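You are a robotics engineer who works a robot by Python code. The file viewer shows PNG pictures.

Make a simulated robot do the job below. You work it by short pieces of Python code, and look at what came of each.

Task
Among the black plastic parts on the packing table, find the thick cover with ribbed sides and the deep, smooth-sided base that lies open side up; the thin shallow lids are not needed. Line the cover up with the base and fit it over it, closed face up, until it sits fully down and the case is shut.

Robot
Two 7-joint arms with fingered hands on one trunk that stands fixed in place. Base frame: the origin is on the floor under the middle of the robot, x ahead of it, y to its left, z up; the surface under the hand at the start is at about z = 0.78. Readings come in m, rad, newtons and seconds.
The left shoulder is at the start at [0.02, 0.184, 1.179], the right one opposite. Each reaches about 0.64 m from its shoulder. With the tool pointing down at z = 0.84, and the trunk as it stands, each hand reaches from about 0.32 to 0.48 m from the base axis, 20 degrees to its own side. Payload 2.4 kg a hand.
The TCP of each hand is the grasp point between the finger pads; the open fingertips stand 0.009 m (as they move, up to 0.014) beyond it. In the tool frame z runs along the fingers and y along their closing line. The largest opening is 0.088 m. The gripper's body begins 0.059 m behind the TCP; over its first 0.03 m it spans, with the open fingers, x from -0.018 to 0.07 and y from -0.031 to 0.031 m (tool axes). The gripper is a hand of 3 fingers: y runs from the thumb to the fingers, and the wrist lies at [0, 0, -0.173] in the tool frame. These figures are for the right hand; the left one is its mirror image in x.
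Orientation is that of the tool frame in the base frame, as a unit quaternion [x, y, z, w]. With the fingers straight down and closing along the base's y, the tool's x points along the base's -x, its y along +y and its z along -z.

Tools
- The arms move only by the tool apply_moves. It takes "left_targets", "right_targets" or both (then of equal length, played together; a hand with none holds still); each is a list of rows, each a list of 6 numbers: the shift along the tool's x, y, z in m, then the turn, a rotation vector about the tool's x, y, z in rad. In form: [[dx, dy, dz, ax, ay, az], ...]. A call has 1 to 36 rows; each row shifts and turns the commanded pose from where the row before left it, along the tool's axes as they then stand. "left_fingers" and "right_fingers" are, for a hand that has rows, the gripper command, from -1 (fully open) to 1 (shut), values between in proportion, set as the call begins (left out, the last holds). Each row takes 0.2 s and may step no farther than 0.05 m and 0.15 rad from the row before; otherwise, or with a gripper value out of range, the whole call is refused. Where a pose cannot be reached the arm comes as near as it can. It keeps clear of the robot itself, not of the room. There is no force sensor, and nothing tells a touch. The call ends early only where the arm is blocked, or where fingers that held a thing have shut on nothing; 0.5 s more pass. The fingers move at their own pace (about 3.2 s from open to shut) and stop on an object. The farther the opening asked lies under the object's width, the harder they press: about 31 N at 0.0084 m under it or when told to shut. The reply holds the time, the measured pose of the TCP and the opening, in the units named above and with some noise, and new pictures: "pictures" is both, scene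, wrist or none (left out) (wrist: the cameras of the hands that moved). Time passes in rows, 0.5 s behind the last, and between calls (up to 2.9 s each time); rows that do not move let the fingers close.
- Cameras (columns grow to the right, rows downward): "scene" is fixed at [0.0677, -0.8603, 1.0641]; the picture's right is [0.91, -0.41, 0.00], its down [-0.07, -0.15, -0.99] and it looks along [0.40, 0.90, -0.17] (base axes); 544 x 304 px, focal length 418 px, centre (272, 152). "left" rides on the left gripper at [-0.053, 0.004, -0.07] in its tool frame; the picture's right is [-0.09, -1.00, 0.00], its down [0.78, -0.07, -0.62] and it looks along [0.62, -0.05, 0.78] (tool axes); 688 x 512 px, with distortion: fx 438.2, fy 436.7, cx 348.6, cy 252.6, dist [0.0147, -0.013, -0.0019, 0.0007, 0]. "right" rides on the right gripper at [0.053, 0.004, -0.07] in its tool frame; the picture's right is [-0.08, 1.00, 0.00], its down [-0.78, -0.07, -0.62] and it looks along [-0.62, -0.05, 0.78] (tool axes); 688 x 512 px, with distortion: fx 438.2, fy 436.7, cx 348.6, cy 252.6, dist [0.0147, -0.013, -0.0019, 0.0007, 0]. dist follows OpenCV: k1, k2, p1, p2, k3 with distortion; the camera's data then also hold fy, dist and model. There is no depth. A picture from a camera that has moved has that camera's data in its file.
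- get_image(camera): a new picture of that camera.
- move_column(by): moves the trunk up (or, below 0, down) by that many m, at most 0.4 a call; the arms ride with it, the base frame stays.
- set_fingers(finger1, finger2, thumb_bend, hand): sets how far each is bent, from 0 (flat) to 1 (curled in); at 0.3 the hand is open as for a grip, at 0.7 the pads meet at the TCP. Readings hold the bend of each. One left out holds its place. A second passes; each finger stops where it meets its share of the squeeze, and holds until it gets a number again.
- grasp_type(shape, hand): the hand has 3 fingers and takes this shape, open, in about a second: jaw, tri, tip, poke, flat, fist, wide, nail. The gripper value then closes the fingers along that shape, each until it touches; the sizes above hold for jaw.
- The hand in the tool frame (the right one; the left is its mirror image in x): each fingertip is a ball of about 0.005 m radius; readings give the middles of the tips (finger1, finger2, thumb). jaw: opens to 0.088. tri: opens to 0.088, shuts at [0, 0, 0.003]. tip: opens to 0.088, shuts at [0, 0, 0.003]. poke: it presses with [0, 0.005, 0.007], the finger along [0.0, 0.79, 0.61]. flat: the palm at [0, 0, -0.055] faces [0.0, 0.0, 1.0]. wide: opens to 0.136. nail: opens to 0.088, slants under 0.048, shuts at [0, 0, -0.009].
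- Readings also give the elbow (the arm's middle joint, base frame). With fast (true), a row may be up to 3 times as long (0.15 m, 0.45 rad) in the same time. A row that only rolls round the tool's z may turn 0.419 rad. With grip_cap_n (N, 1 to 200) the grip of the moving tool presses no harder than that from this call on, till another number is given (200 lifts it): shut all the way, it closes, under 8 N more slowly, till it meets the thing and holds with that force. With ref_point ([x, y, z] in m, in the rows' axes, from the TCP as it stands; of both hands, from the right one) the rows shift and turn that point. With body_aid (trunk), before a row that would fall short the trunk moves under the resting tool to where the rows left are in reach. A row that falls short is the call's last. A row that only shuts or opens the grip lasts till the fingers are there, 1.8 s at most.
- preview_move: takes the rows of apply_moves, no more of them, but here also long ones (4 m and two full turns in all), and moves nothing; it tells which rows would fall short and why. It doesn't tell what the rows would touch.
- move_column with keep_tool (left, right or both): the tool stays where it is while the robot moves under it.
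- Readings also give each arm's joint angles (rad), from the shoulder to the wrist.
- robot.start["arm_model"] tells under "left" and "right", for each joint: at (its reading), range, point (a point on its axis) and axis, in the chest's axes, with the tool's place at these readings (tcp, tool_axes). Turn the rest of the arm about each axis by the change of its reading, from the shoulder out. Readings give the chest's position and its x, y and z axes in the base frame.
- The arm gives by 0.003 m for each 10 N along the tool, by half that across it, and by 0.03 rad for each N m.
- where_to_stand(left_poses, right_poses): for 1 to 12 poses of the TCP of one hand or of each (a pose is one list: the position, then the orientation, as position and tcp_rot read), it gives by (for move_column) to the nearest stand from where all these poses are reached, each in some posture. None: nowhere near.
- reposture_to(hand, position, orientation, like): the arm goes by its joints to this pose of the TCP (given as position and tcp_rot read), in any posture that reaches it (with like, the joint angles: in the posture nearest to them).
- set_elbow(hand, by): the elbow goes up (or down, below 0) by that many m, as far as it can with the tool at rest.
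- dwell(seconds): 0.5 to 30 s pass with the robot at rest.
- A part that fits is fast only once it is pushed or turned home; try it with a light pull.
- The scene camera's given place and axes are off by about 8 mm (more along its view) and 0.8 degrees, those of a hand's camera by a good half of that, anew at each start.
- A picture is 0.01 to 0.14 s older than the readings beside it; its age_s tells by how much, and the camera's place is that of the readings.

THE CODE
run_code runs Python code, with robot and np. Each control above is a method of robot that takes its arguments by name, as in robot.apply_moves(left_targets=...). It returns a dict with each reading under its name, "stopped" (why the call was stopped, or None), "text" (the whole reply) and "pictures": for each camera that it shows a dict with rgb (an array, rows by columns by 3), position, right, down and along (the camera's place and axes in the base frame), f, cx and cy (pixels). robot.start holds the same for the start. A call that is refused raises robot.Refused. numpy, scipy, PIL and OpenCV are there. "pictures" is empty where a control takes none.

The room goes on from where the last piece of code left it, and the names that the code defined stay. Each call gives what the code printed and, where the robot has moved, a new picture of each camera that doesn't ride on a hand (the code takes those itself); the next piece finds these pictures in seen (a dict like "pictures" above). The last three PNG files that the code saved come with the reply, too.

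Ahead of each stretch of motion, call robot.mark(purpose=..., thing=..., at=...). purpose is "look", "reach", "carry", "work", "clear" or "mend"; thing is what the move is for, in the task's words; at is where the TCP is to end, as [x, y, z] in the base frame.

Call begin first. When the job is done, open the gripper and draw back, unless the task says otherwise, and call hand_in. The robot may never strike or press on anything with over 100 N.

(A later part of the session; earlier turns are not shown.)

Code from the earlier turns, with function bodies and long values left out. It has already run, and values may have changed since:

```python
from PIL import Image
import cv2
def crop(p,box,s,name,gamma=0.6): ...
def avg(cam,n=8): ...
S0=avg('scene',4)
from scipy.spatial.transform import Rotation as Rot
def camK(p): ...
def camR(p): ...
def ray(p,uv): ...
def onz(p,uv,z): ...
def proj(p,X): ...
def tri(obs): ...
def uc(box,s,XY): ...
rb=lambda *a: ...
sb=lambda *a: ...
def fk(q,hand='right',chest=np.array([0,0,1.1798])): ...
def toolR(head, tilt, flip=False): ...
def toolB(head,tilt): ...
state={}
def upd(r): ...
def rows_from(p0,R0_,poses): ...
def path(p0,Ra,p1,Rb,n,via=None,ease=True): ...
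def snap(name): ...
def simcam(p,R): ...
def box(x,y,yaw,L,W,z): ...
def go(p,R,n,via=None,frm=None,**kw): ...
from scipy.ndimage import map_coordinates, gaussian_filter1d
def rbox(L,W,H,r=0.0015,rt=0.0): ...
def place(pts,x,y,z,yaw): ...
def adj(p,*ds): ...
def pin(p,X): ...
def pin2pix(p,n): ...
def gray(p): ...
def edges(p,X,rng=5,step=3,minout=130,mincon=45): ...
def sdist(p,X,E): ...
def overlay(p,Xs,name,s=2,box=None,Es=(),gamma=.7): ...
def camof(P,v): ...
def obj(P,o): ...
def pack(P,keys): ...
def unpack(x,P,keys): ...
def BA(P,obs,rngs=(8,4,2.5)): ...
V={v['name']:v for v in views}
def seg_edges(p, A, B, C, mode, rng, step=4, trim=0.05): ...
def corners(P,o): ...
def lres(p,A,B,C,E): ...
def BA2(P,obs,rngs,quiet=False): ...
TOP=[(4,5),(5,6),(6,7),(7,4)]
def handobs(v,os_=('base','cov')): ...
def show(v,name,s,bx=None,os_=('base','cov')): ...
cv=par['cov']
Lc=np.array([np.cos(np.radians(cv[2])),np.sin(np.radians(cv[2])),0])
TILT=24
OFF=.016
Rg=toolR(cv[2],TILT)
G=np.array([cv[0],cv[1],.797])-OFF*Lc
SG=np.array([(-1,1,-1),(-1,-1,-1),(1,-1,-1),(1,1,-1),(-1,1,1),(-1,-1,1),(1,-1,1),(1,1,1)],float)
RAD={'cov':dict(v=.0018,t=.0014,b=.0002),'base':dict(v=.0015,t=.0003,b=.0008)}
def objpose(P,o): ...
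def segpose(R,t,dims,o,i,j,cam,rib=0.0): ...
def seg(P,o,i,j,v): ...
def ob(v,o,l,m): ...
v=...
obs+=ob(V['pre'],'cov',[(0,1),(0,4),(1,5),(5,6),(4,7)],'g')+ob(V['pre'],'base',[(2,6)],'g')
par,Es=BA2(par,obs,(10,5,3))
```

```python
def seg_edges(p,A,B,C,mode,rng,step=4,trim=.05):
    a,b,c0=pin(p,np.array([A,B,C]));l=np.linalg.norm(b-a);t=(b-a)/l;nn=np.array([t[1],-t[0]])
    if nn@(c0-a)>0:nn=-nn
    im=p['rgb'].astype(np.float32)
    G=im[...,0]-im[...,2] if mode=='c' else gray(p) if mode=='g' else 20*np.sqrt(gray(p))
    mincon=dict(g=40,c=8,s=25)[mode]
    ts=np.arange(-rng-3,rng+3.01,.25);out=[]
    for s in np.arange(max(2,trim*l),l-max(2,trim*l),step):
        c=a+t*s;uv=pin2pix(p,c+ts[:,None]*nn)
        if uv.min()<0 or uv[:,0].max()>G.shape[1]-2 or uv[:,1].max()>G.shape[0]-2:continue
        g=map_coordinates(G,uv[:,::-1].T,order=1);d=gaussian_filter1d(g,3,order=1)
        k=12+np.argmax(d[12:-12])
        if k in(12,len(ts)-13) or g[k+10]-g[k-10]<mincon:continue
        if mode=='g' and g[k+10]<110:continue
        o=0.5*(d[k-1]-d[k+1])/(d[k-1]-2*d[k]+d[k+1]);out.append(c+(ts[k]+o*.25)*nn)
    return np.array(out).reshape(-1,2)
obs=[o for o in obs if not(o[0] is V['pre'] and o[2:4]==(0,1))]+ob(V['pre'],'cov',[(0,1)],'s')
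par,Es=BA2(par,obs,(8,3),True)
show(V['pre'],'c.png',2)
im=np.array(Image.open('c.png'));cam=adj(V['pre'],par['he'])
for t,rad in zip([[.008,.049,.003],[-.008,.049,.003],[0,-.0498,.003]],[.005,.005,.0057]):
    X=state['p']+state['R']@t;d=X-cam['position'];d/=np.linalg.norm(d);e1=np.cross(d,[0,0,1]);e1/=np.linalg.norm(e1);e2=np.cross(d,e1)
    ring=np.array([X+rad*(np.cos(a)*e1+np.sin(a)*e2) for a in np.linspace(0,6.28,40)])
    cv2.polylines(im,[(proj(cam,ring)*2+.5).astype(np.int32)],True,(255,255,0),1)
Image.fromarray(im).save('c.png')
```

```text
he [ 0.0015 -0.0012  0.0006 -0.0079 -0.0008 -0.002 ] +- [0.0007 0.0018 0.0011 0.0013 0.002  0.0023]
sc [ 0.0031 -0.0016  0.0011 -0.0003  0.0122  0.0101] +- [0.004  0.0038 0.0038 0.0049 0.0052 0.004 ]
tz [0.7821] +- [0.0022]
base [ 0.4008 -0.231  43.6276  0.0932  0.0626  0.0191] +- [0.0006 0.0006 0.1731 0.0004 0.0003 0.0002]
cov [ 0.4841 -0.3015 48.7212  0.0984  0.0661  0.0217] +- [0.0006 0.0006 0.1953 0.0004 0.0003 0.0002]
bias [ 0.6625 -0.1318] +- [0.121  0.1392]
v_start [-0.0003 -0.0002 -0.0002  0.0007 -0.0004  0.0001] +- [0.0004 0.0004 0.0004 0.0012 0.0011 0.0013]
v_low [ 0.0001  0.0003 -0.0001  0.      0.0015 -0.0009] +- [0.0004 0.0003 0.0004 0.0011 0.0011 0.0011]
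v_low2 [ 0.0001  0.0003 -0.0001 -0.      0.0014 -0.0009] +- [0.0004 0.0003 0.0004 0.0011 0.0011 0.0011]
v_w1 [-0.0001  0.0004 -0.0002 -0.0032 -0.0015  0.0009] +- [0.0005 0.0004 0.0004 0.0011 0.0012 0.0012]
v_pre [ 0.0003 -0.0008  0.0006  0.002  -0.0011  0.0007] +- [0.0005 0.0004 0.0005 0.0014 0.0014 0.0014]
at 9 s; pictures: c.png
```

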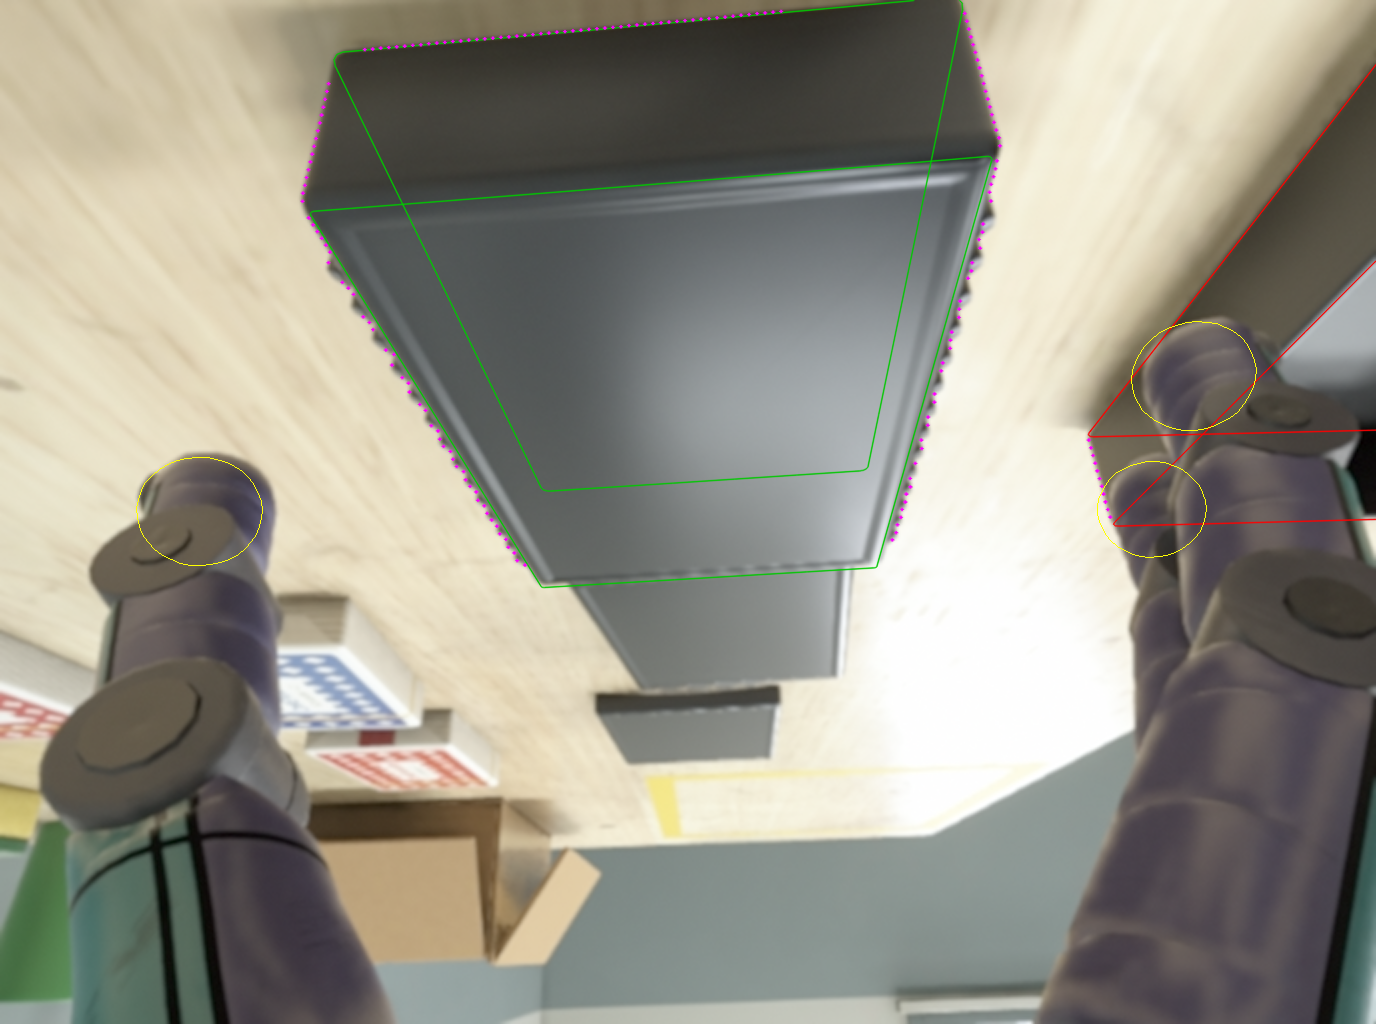

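```python
cv=par['cov'];bs=par['base']
dirv=lambda a:np.array([np.cos(np.radians(a)),np.sin(np.radians(a)),0])
OFF=.017;Rg=toolR(48.8,TILT);G=np.array([cv[0],cv[1],.7965])-OFF*dirv(48.8)-.0012*Rg[:,1]
Rb=toolR(bs[2],TILT);B=np.array([bs[0],bs[1],.7965])-OFF*dirv(bs[2])
up=np.array([0,0,1.])
pv=robot.preview_move(right_targets=rows_from(state['p'],state['R'],[(G,Rg),(G+.035*up,Rg),(B+.035*up,Rb),(B-.004*up,Rb)]))
print(pv['text'])
if 'every row' in pv['text']:
    robot.mark(purpose='reach',thing='thick cover with ribbed sides',at=G.tolist())
    r=go(G,Rg,5)
    v=snap('at');V['at']=v
    overlay(camof(par,v),[obj(par,'base'),obj(par,'cov')],'a.png',2)
    crop(avg('scene',3),(300,170,420,280),8,'s.png')
```

```text
every row is in reach
right fingertips at the last pose, as now bent (base frame): [[0.349, -0.212, 0.786], [0.36, -0.202, 0.793], [0.423, -0.279, 0.789]]
t 10.0 stopped None p [ 0.4731 -0.3165  0.7944] gap 0.0873 q [ 1.723  0.646  0.649  0.695 -0.382 -1.002 -2.791] chest [0.0002, -0.0013, 1.0094]
err mm [-0.7344 -1.3872 -2.1   ] deg [0.0635 0.0504 0.26  ] tips [[0.0083, 0.05, 0.0024], [-0.0074, 0.0483, 0.0031], [0.0001, -0.0499, 0.0032]]
at 10 s; pictures: scene, a.png, s.png
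```

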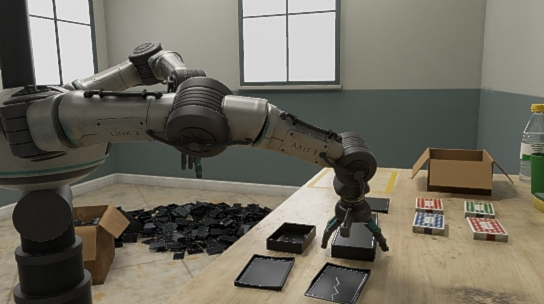

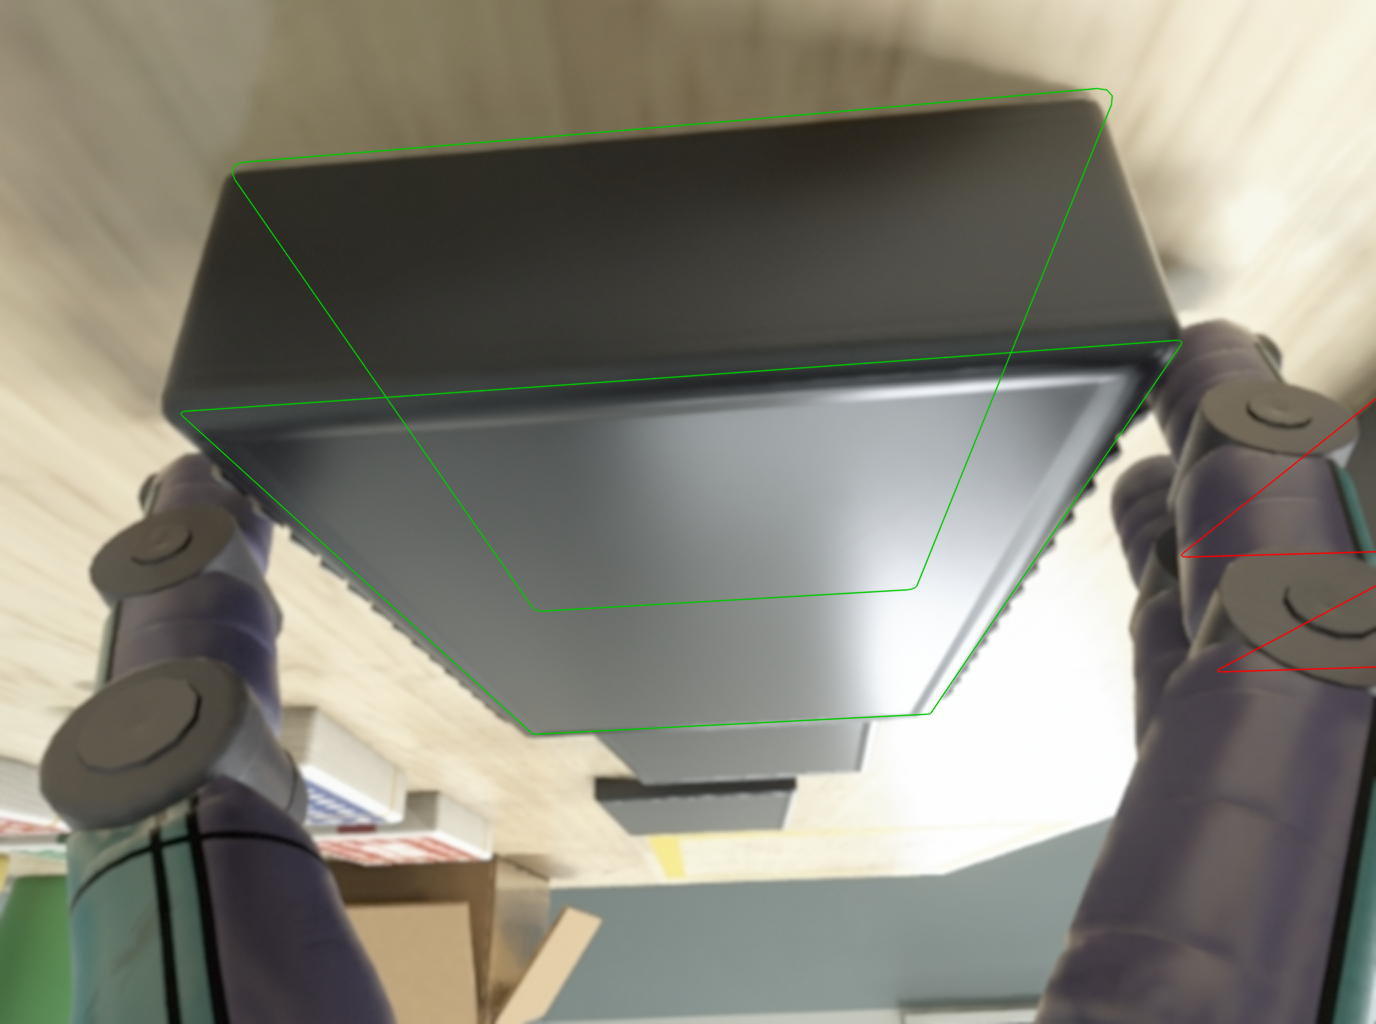

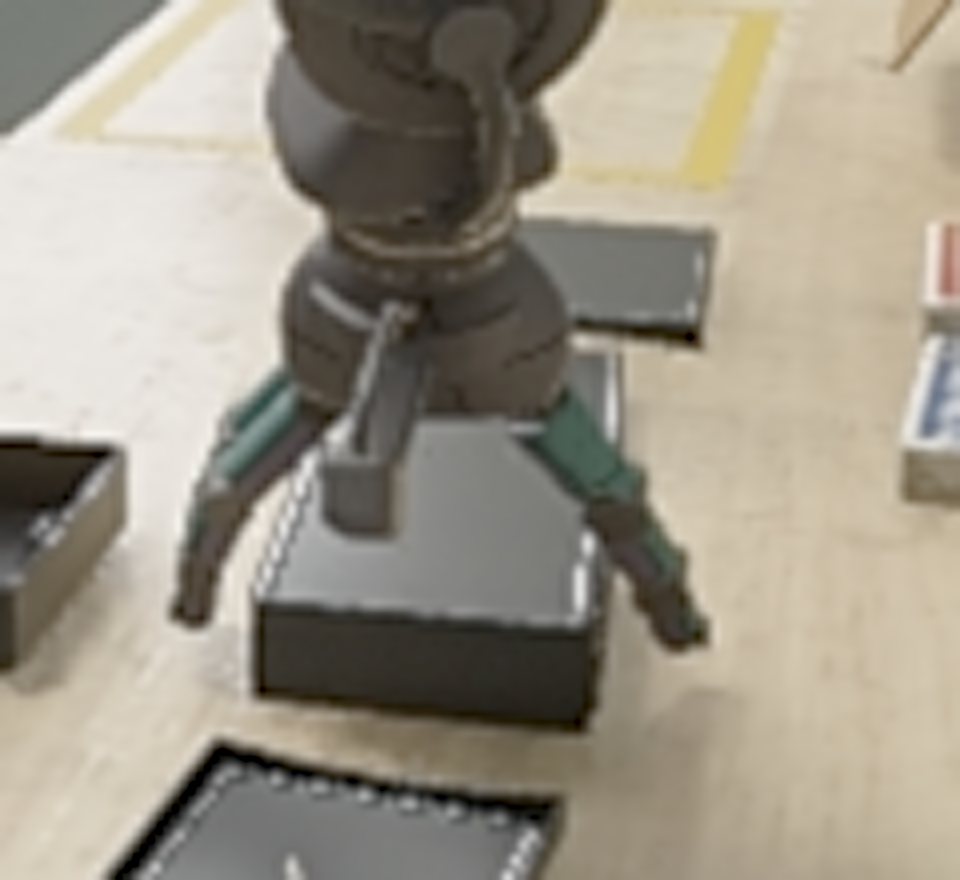

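```python
obs+=ob(V['at'],'cov',[(0,1),(0,4),(1,5)],'s')+ob(V['at'],'cov',[(5,6),(4,7)],'g')
par,Es=BA2(par,obs,(8,3),True)
sc=camof(par,S0)
for t in [[.008,.049,.003],[0,-.0498,.003]]:
    X=state['p']+state['R']@t;print(X,(proj(sc,X)-[300,170]+.5)*8)
# cover in the tool frame, via the hand camera with the mount set by the fingertips
cam=camof(par,V['at']);he2=par['he'].copy();he2[0]-=.0011
c2=adj(V['at'],he2)
Xc=(corners(par,'cov')-cam['position'])@camR(cam);Xw=Xc@camR(c2).T+c2['position']
print((Xw-state['p'])@np.array([dirv(48.8),dirv(138.8),up]).T)
```

```text
he [ 0.0019 -0.001   0.0003 -0.008  -0.002  -0.0027] +- [0.0007 0.0018 0.0011 0.0012 0.0018 0.0019]
sc [ 0.003  -0.0022  0.0002 -0.0002  0.0125  0.0102] +- [0.004  0.0038 0.0037 0.0049 0.0051 0.004 ]
tz [0.7826] +- [0.0021]
base [ 0.401  -0.2311 43.6234  0.0933  0.0627  0.0191] +- [0.0005 0.0006 0.1545 0.0003 0.0003 0.0002]
cov [ 0.4842 -0.3016 48.8266  0.0985  0.066   0.022 ] +- [0.0006 0.0006 0.1588 0.0004 0.0003 0.0001]
bias [ 0.5958 -0.1358] +- [0.1184 0.1389]
v_start [-0.0003 -0.0001 -0.0002  0.0005 -0.0001  0.0001] +- [0.0004 0.0004 0.0004 0.0011 0.0011 0.0013]
v_low [ 0.      0.0003 -0.0001 -0.0002  0.0015 -0.0008] +- [0.0004 0.0003 0.0004 0.0011 0.0011 0.0011]
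v_low2 [ 0.0001  0.0004 -0.0001 -0.0003  0.0014 -0.0008] +- [0.0004 0.0003 0.0004 0.0011 0.0011 0.0011]
v_w1 [-0.0002  0.0006 -0.0004 -0.0038 -0.0016  0.001 ] +- [0.0005 0.0004 0.0004 0.0011 0.0012 0.0011]
v_pre [-0.     -0.0008  0.0008  0.0017 -0.001   0.0004] +- [0.0004 0.0003 0.0003 0.0014 0.0013 0.0013]
v_at [ 0.0004 -0.0004 -0.      0.0016 -0.0003 -0.0001] +- [0.0004 0.0003 0.0003 0.0013 0.0013 0.0012]
[ 0.4321 -0.289   0.7885] [[196.364  622.0328]]
[ 0.5115 -0.3482  0.7916] [[680.1181 642.4024]]
[[-0.0306  0.0329 -0.0114]
 [-0.0305 -0.0331 -0.0115]
 [ 0.068  -0.033  -0.0113]
 [ 0.0679  0.033  -0.0113]
 [-0.0306  0.0329  0.0106]
 [-0.0306 -0.0331  0.0106]
 [ 0.0679 -0.033   0.0107]
 [ 0.0679  0.033   0.0107]]
at 10 s; pictures: none, as the robot has not moved
```

```python
def rel(dp,drot=(0,0,0),n=1,pivot=None,zeros=0,**kw):
    p0,Ra=state['p'],state['R'];dR=Rot.from_rotvec(np.radians(drot)).as_matrix()
    pv=p0 if pivot is None else np.array(pivot)
    p1=pv+dR@(p0-pv)+np.array(dp);R1=dR@Ra
    rows=rows_from(p0,Ra,path(p0,Ra,p1,R1,n))+[[0.]*6]*zeros
    r=upd(robot.apply_moves(right_targets=rows,**kw))
    print('err mm',(state['p']-p1)*1000,'deg',np.degrees(Rot.from_matrix(state['R']@R1.T).as_rotvec()),'tips',r['right_fingertips'],r['right_bend'])
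    return r
robot.mark(purpose='reach',thing='thick cover with ribbed sides',at=(state['p']+.0042*up).tolist())
r=rel([0,0,.0042],n=1,zeros=5,right_fingers=1,grip_cap_n=20)
print(r['text'])
v=snap('grip');V['grip']=v
overlay(camof(par,v),[obj(par,'cov')],'a.png',2)
crop(avg('scene',3),(300,170,420,280),8,'s.png')
```

```text
t 11.6 stopped None p [ 0.474  -0.3157  0.7996] gap 0.0626 q [ 1.738  0.648  0.646  0.7   -0.386 -1.009 -2.784] chest [0.0002, -0.0012, 1.0094]
err mm [0.9 0.8 1. ] deg [0. 0. 0.] tips [[0.0074, 0.0354, 0.0028], [-0.0076, 0.0362, 0.0028], [-0.0002, -0.0387, 0.0025]] [0.42, 0.42, 0.4]
time: 11.6
left_position: [0.2741, -0.0345, 0.8899]
left_tcp_rot: [-0.001, 1.0, 0.001, 0.0]
left_finger_gap: 0.088
left_shape: jaw
left_bend: [0.3, 0.3, 0.3]
left_fingertips: [[-0.0074, 0.0493, 0.0022], [0.0077, 0.0482, 0.0034], [0.0003, -0.0499, 0.0031]]
left_joint angles: [2.053, 0.082, 1.286, 1.724, 2.028, 1.286, -0.063]
left_elbow: [0.2383, 0.1785, 1.1135]
right_position: [0.474, -0.3157, 0.7996]
right_tcp_rot: [-0.406, 0.89, 0.087, 0.189]
right_finger_gap: 0.0626
right_shape: wide
right_bend: [0.42, 0.42, 0.4]
right_fingertips: [[0.0074, 0.0354, 0.0028], [-0.0076, 0.0362, 0.0028], [-0.0002, -0.0387, 0.0025]]
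right_joint angles: [1.738, 0.648, 0.646, 0.7, -0.386, -1.009, -2.784]
right_elbow: [0.2191, -0.3167, 1.024]
right joints allow a turn about the tool's z of: [6.109, -0.349]
trunk travel left (down, up): [-0.223, 0.607]
chest position: [0.0002, -0.0012, 1.0094]
chest axes: [[1.0, 0.0, -0.0003], [0.0, 1.0, 0.0001], [0.0003, -0.0001, 1.0]]
at 12 s; pictures: scene, a.png, s.png
```

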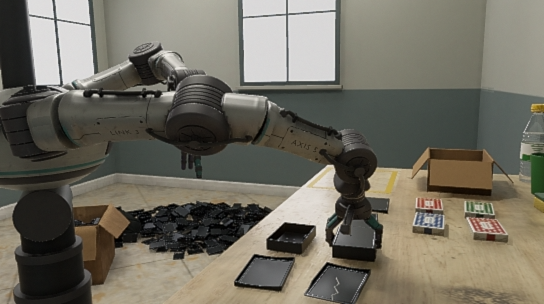

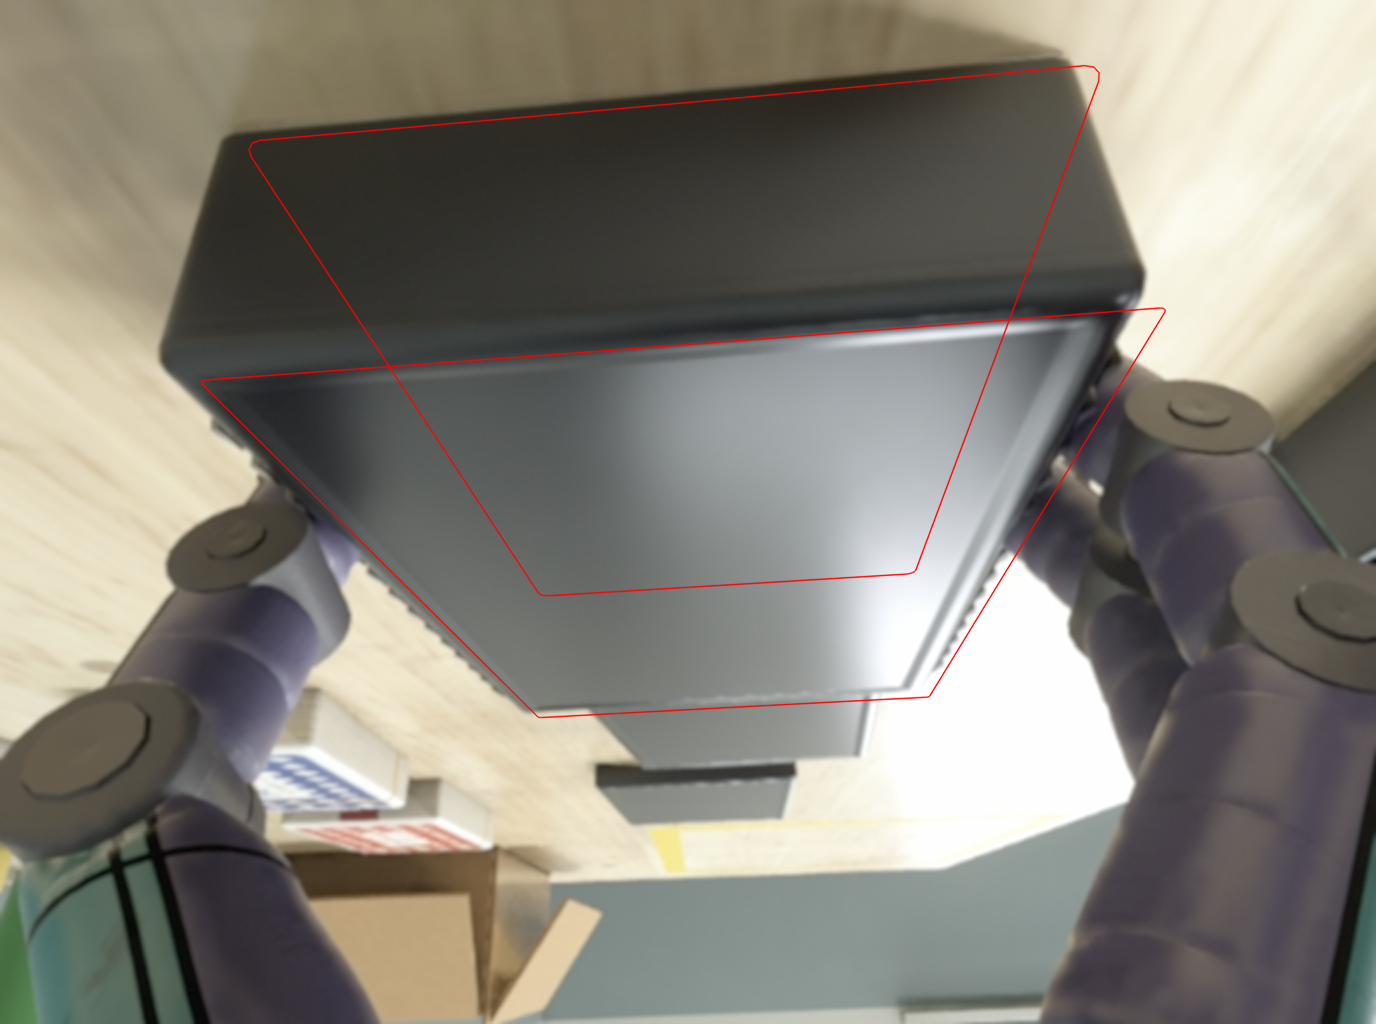

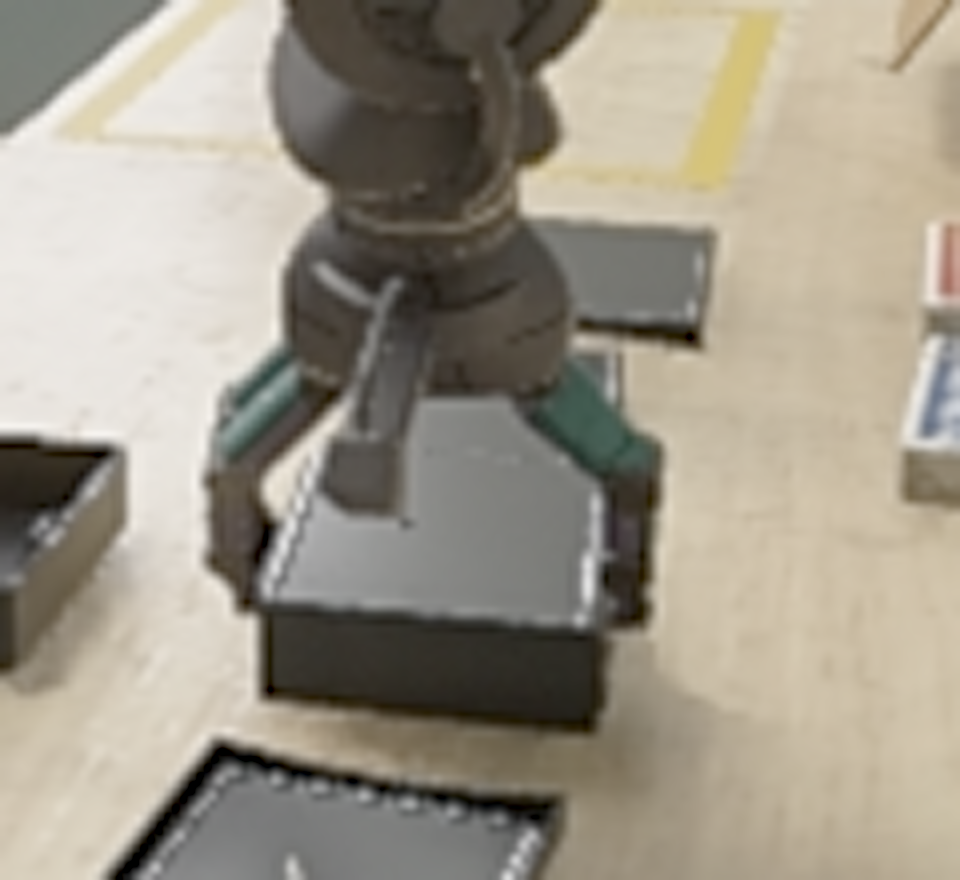

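```python
Pg=state['p'].copy();Rgr=state['R'].copy();bs=par['base']
Rb=toolR(bs[2],TILT)
B=np.array([bs[0],bs[1],Pg[2]])-.0178*dirv(bs[2])+.002*dirv(bs[2]+90)
robot.mark(purpose='carry',thing='thick cover with ribbed sides',at=B.tolist())
M=B-.04*dirv(bs[2]+90)+.035*up-.006*dirv(bs[2])
r=go(M,Rb,9,via=[Pg+.04*up,Pg+.042*up+.015*dirv(140)])
v=snap('mid');V['mid']=v
overlay(camof(par,v),[obj(par,'base')],'a.png',2)
Smid=avg('scene',3);crop(Smid,(255,160,395,270),8,'s.png')
```

```text
t 13.8 stopped None p [ 0.408  -0.2754  0.8344] gap 0.0611 q [ 2.29   0.792  0.309  1.553 -0.613 -0.627 -2.334] chest [0.0002, -0.0012, 1.0094]
err mm [-1.9581 -0.4076 -0.2   ] deg [ 0.1071 -0.0777  0.0715] tips [[0.0074, 0.0354, 0.0028], [-0.0076, 0.0362, 0.0028], [-0.0002, -0.0387, 0.0025]]
at 14 s; pictures: scene, a.png, s.png
```

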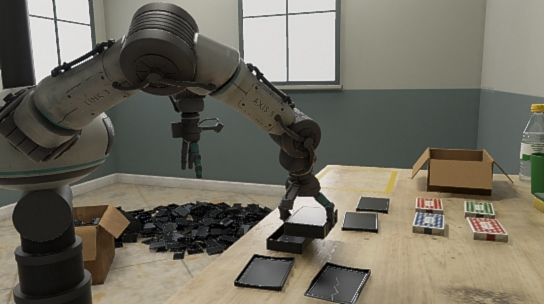

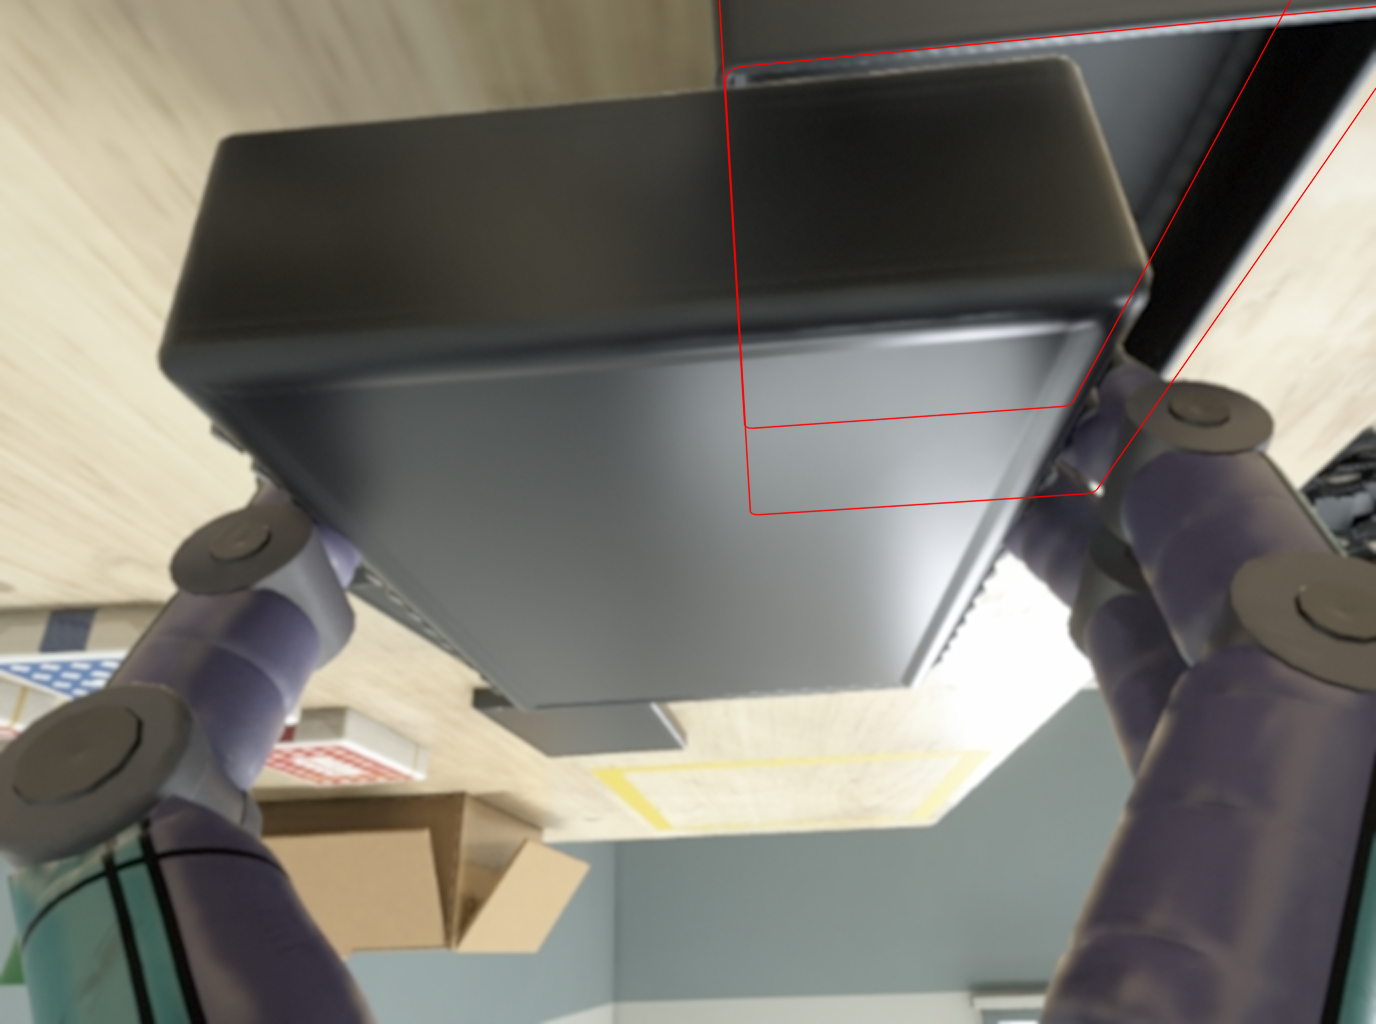

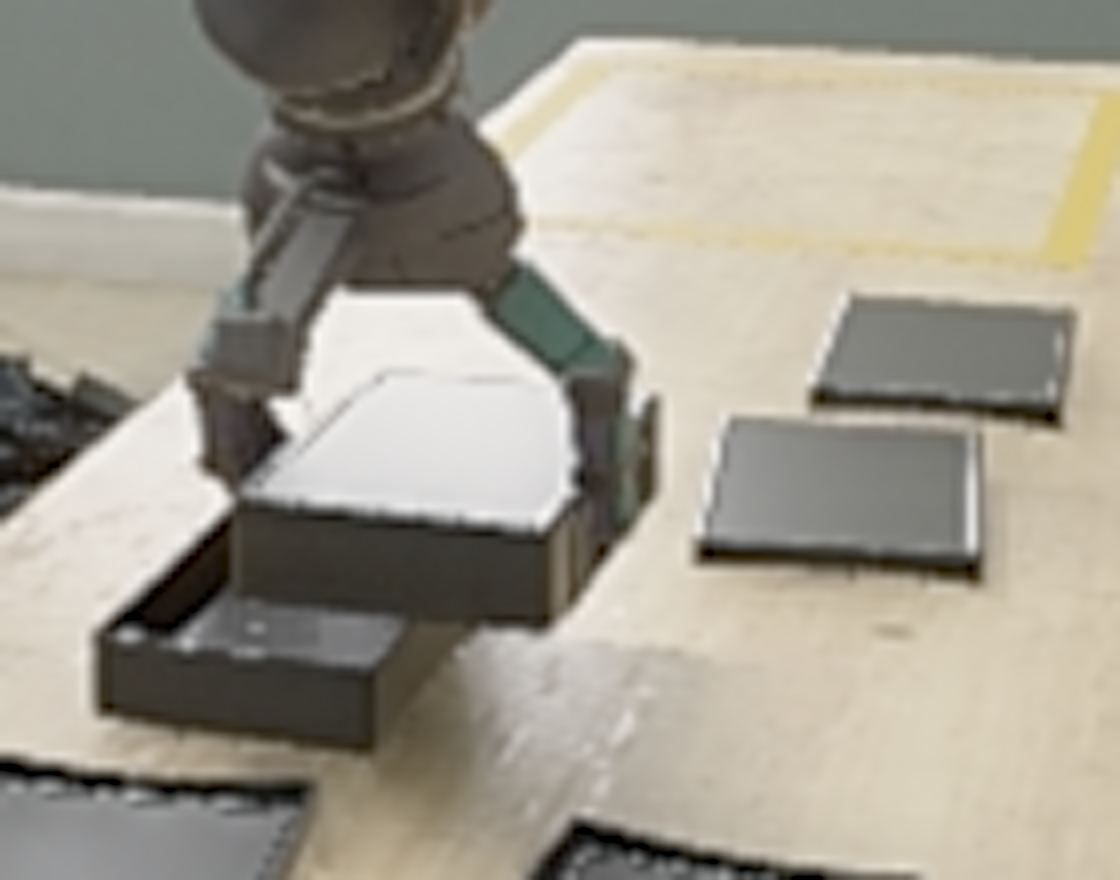

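```python
crop(V['mid'],(340,0,688,210),4,'a.png',.8)
crop(V['mid'],(70,150,590,370),2.7,'b.png',.8)
crop(V['at'],(70,160,590,380),2.7,'c.png',.8)
```

```text
at 14 s; pictures: a.png, b.png, c.png
```

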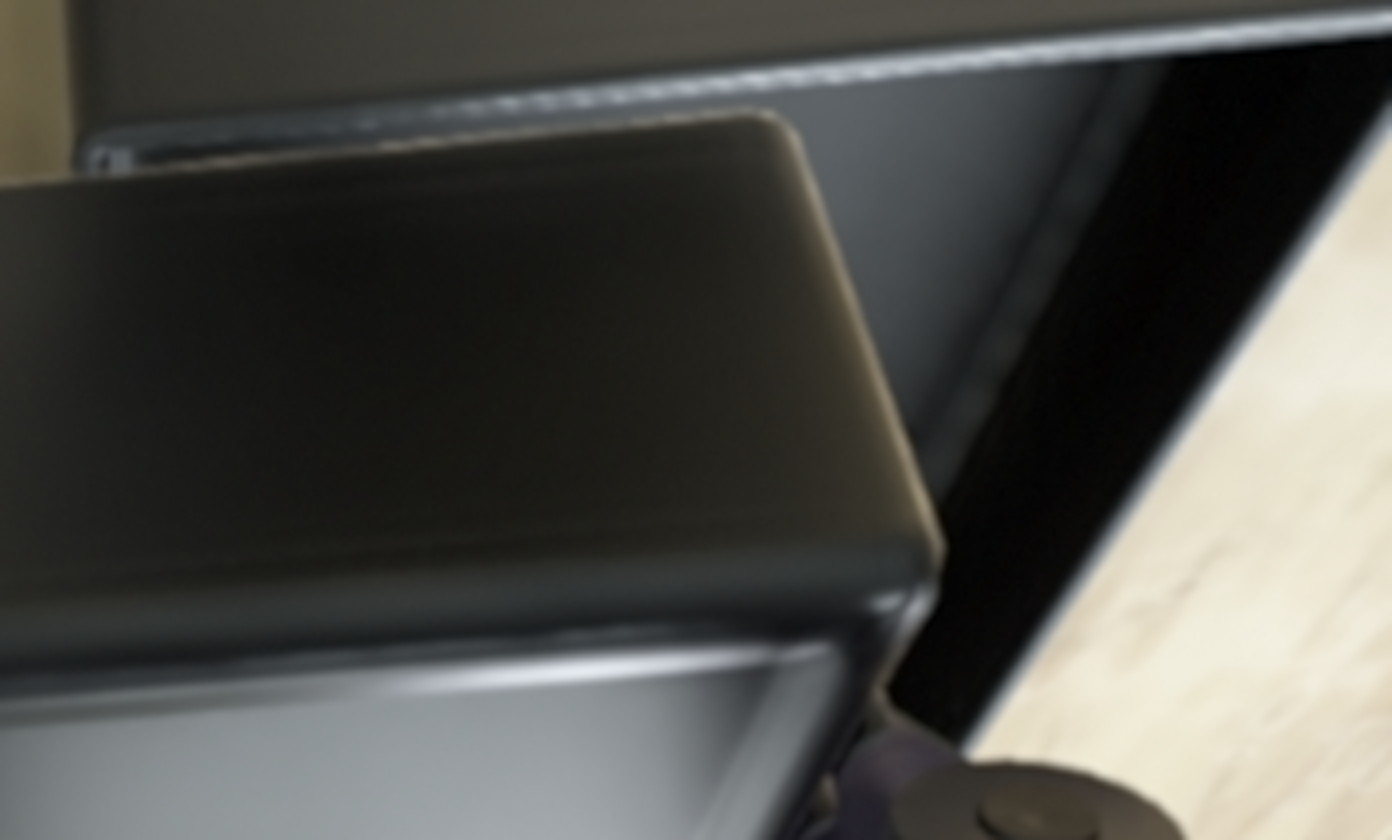

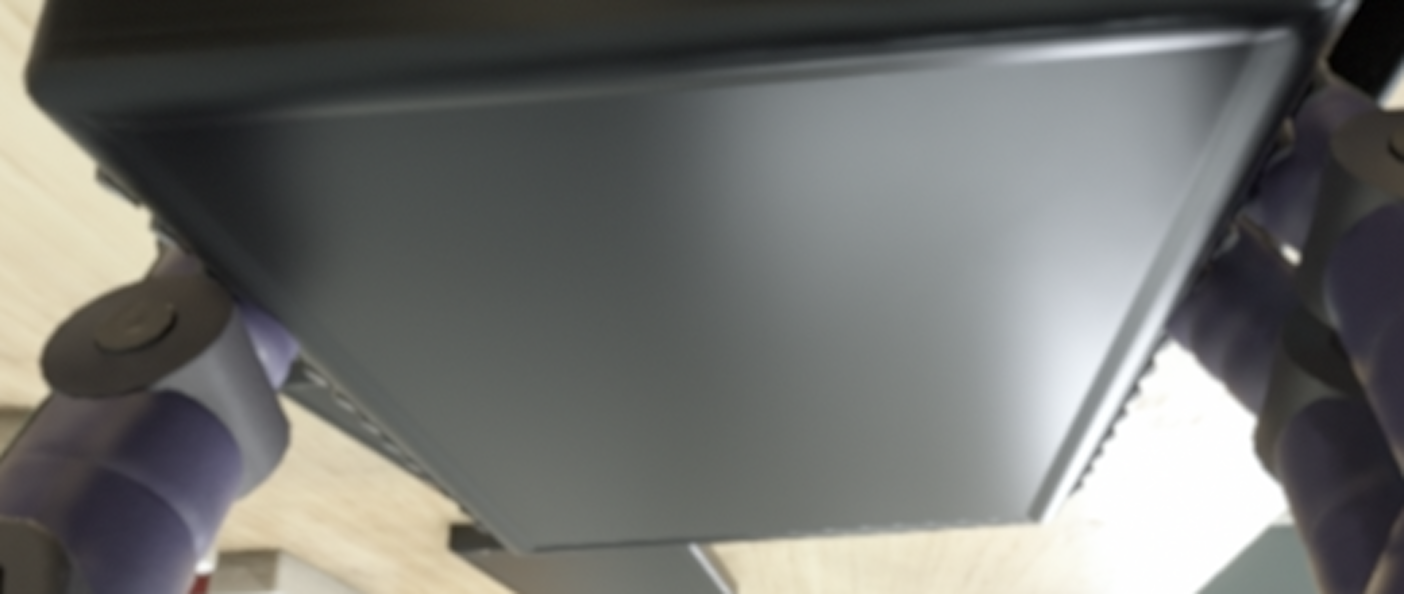

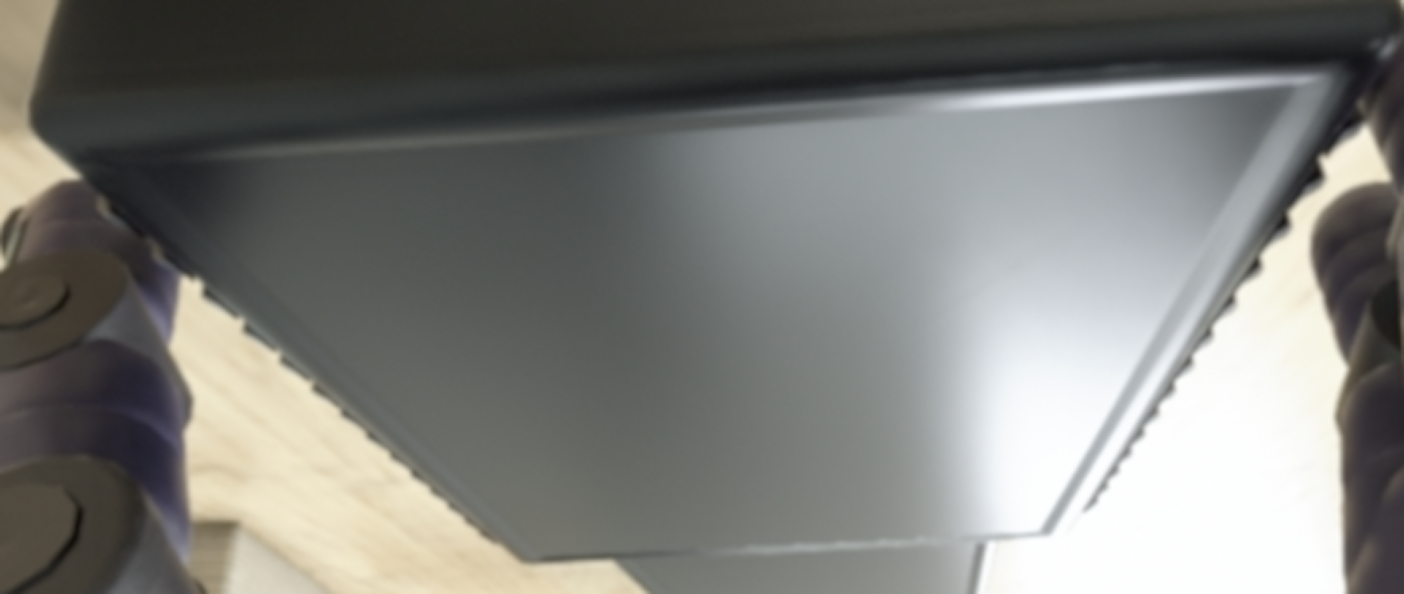

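```python
def pix2pin(p,uv):return cv2.undistortPoints(np.array(uv,float).reshape(-1,1,2),camK(p),np.array(p.get('dist',np.zeros(5))))[:,0]*p['f']
def trace(p,a,b,pol,rng=4,mode='g',step=2,sig=3):
    # edge points along the pixel segment a-b; normal = (ty,-tx); pol=+1 rising along normal, 'r' ridge
    a=np.array(a,float);b=np.array(b,float);l=np.linalg.norm(b-a);t=(b-a)/l;nn=np.array([t[1],-t[0]])
    im=p['rgb'].astype(np.float32);G=im[...,0]-im[...,2] if mode=='c' else gray(p) if mode=='g' else im[...,2] if mode=='b' else 20*np.sqrt(gray(p))
    ts=np.arange(-rng-3,rng+3.01,.25);out=[]
    for s in np.arange(0,l,step):
        c=a+t*s;uv=c+ts[:,None]*nn
        g=np.mean([map_coordinates(G,(uv+k*t)[:,::-1].T,order=1,mode='nearest') for k in(-1,0,1)],0)
        d=gaussian_filter1d(g,sig) if pol=='r' else pol*gaussian_filter1d(g,sig,order=1)
        k=12+np.argmax(d[12:-12])
        if k in(12,len(ts)-13):continue
        o=0.5*(d[k-1]-d[k+1])/(d[k-1]-2*d[k]+d[k+1]);out.append(c+(ts[k]+o*.25)*nn)
    return pix2pin(p,out) if out else np.zeros((0,2))
T={}
v=V['pre'];T['pre']=dict(nb=trace(v,(178,25),(400,5),1,mode='s'),lv=trace(v,(153,92),(166,35),1,mode='s'),rv=trace(v,(483,8),(498,66),1,mode='s'),
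  ll=trace(v,(165,128),(155,110),1,3,step=1),rl=trace(v,(498,80),(494,98),1,3,step=1),far=trace(v,(284,291),(274,291.5),1,3,step=1),fl=trace(v,(268,289),(264,282),1,3,step=1),rb=trace(v,(448,232),(434,278),1,3))
v=V['at'];T['at']=dict(nb=trace(v,(125,85),(535,50),1,mode='s'),lv=trace(v,(84,190),(111,98),1,mode='s'),rv=trace(v,(555,65),(586,152),1,mode='s'),
  ll=trace(v,(98,224),(86,212),1,3,step=1),far=trace(v,(294,367),(270,368),1,3,step=1),fl=trace(v,(262,366),(256,361),1,3,step=1),rb=trace(v,(490,312),(461,354),1,3))
v=V['grip'];T['grip']=dict(nb=trace(v,(122,66),(520,30),1,mode='s'),lv=trace(v,(83,165),(108,80),1,mode='s'),rv=trace(v,(541,44),(568,122),1,mode='s'),
  ll=trace(v,(103,203),(85,186),1,3,step=1),rl=trace(v,(570,147),(560,168),1,3,step=1),far=trace(v,(292,355),(268,356),1,3,step=1),fl=trace(v,(261,353),(255,347),1,3,step=1),rb=trace(v,(482,297),(456,340),1,3))
v=V['mid'];T['mid']=dict(nb=trace(v,(122,67),(350,45),1,mode='s'),lv=trace(v,(83,165),(108,80),1,mode='s'),
  ll=trace(v,(103,203),(85,186),1,3,step=1),rb=trace(v,(482,297),(456,339),1,3))
for n,f in [('pre','a.png'),('at','b.png'),('grip','c.png')]:
    overlay(V[n],[],f,2.5,(60,0,610,380),list(T[n].values()));print(n,{k:len(e) for k,e in T[n].items()})
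```

```text
pre {'nb': 112, 'lv': 30, 'rv': 30, 'll': 21, 'rl': 19, 'far': 11, 'fl': 9, 'rb': 25}
at {'nb': 206, 'lv': 48, 'rv': 47, 'll': 17, 'far': 25, 'fl': 8, 'rb': 24}
grip {'nb': 200, 'lv': 45, 'rv': 42, 'll': 25, 'rl': 24, 'far': 25, 'fl': 9, 'rb': 22}
at 14 s; pictures: a.png, b.png, c.png
```

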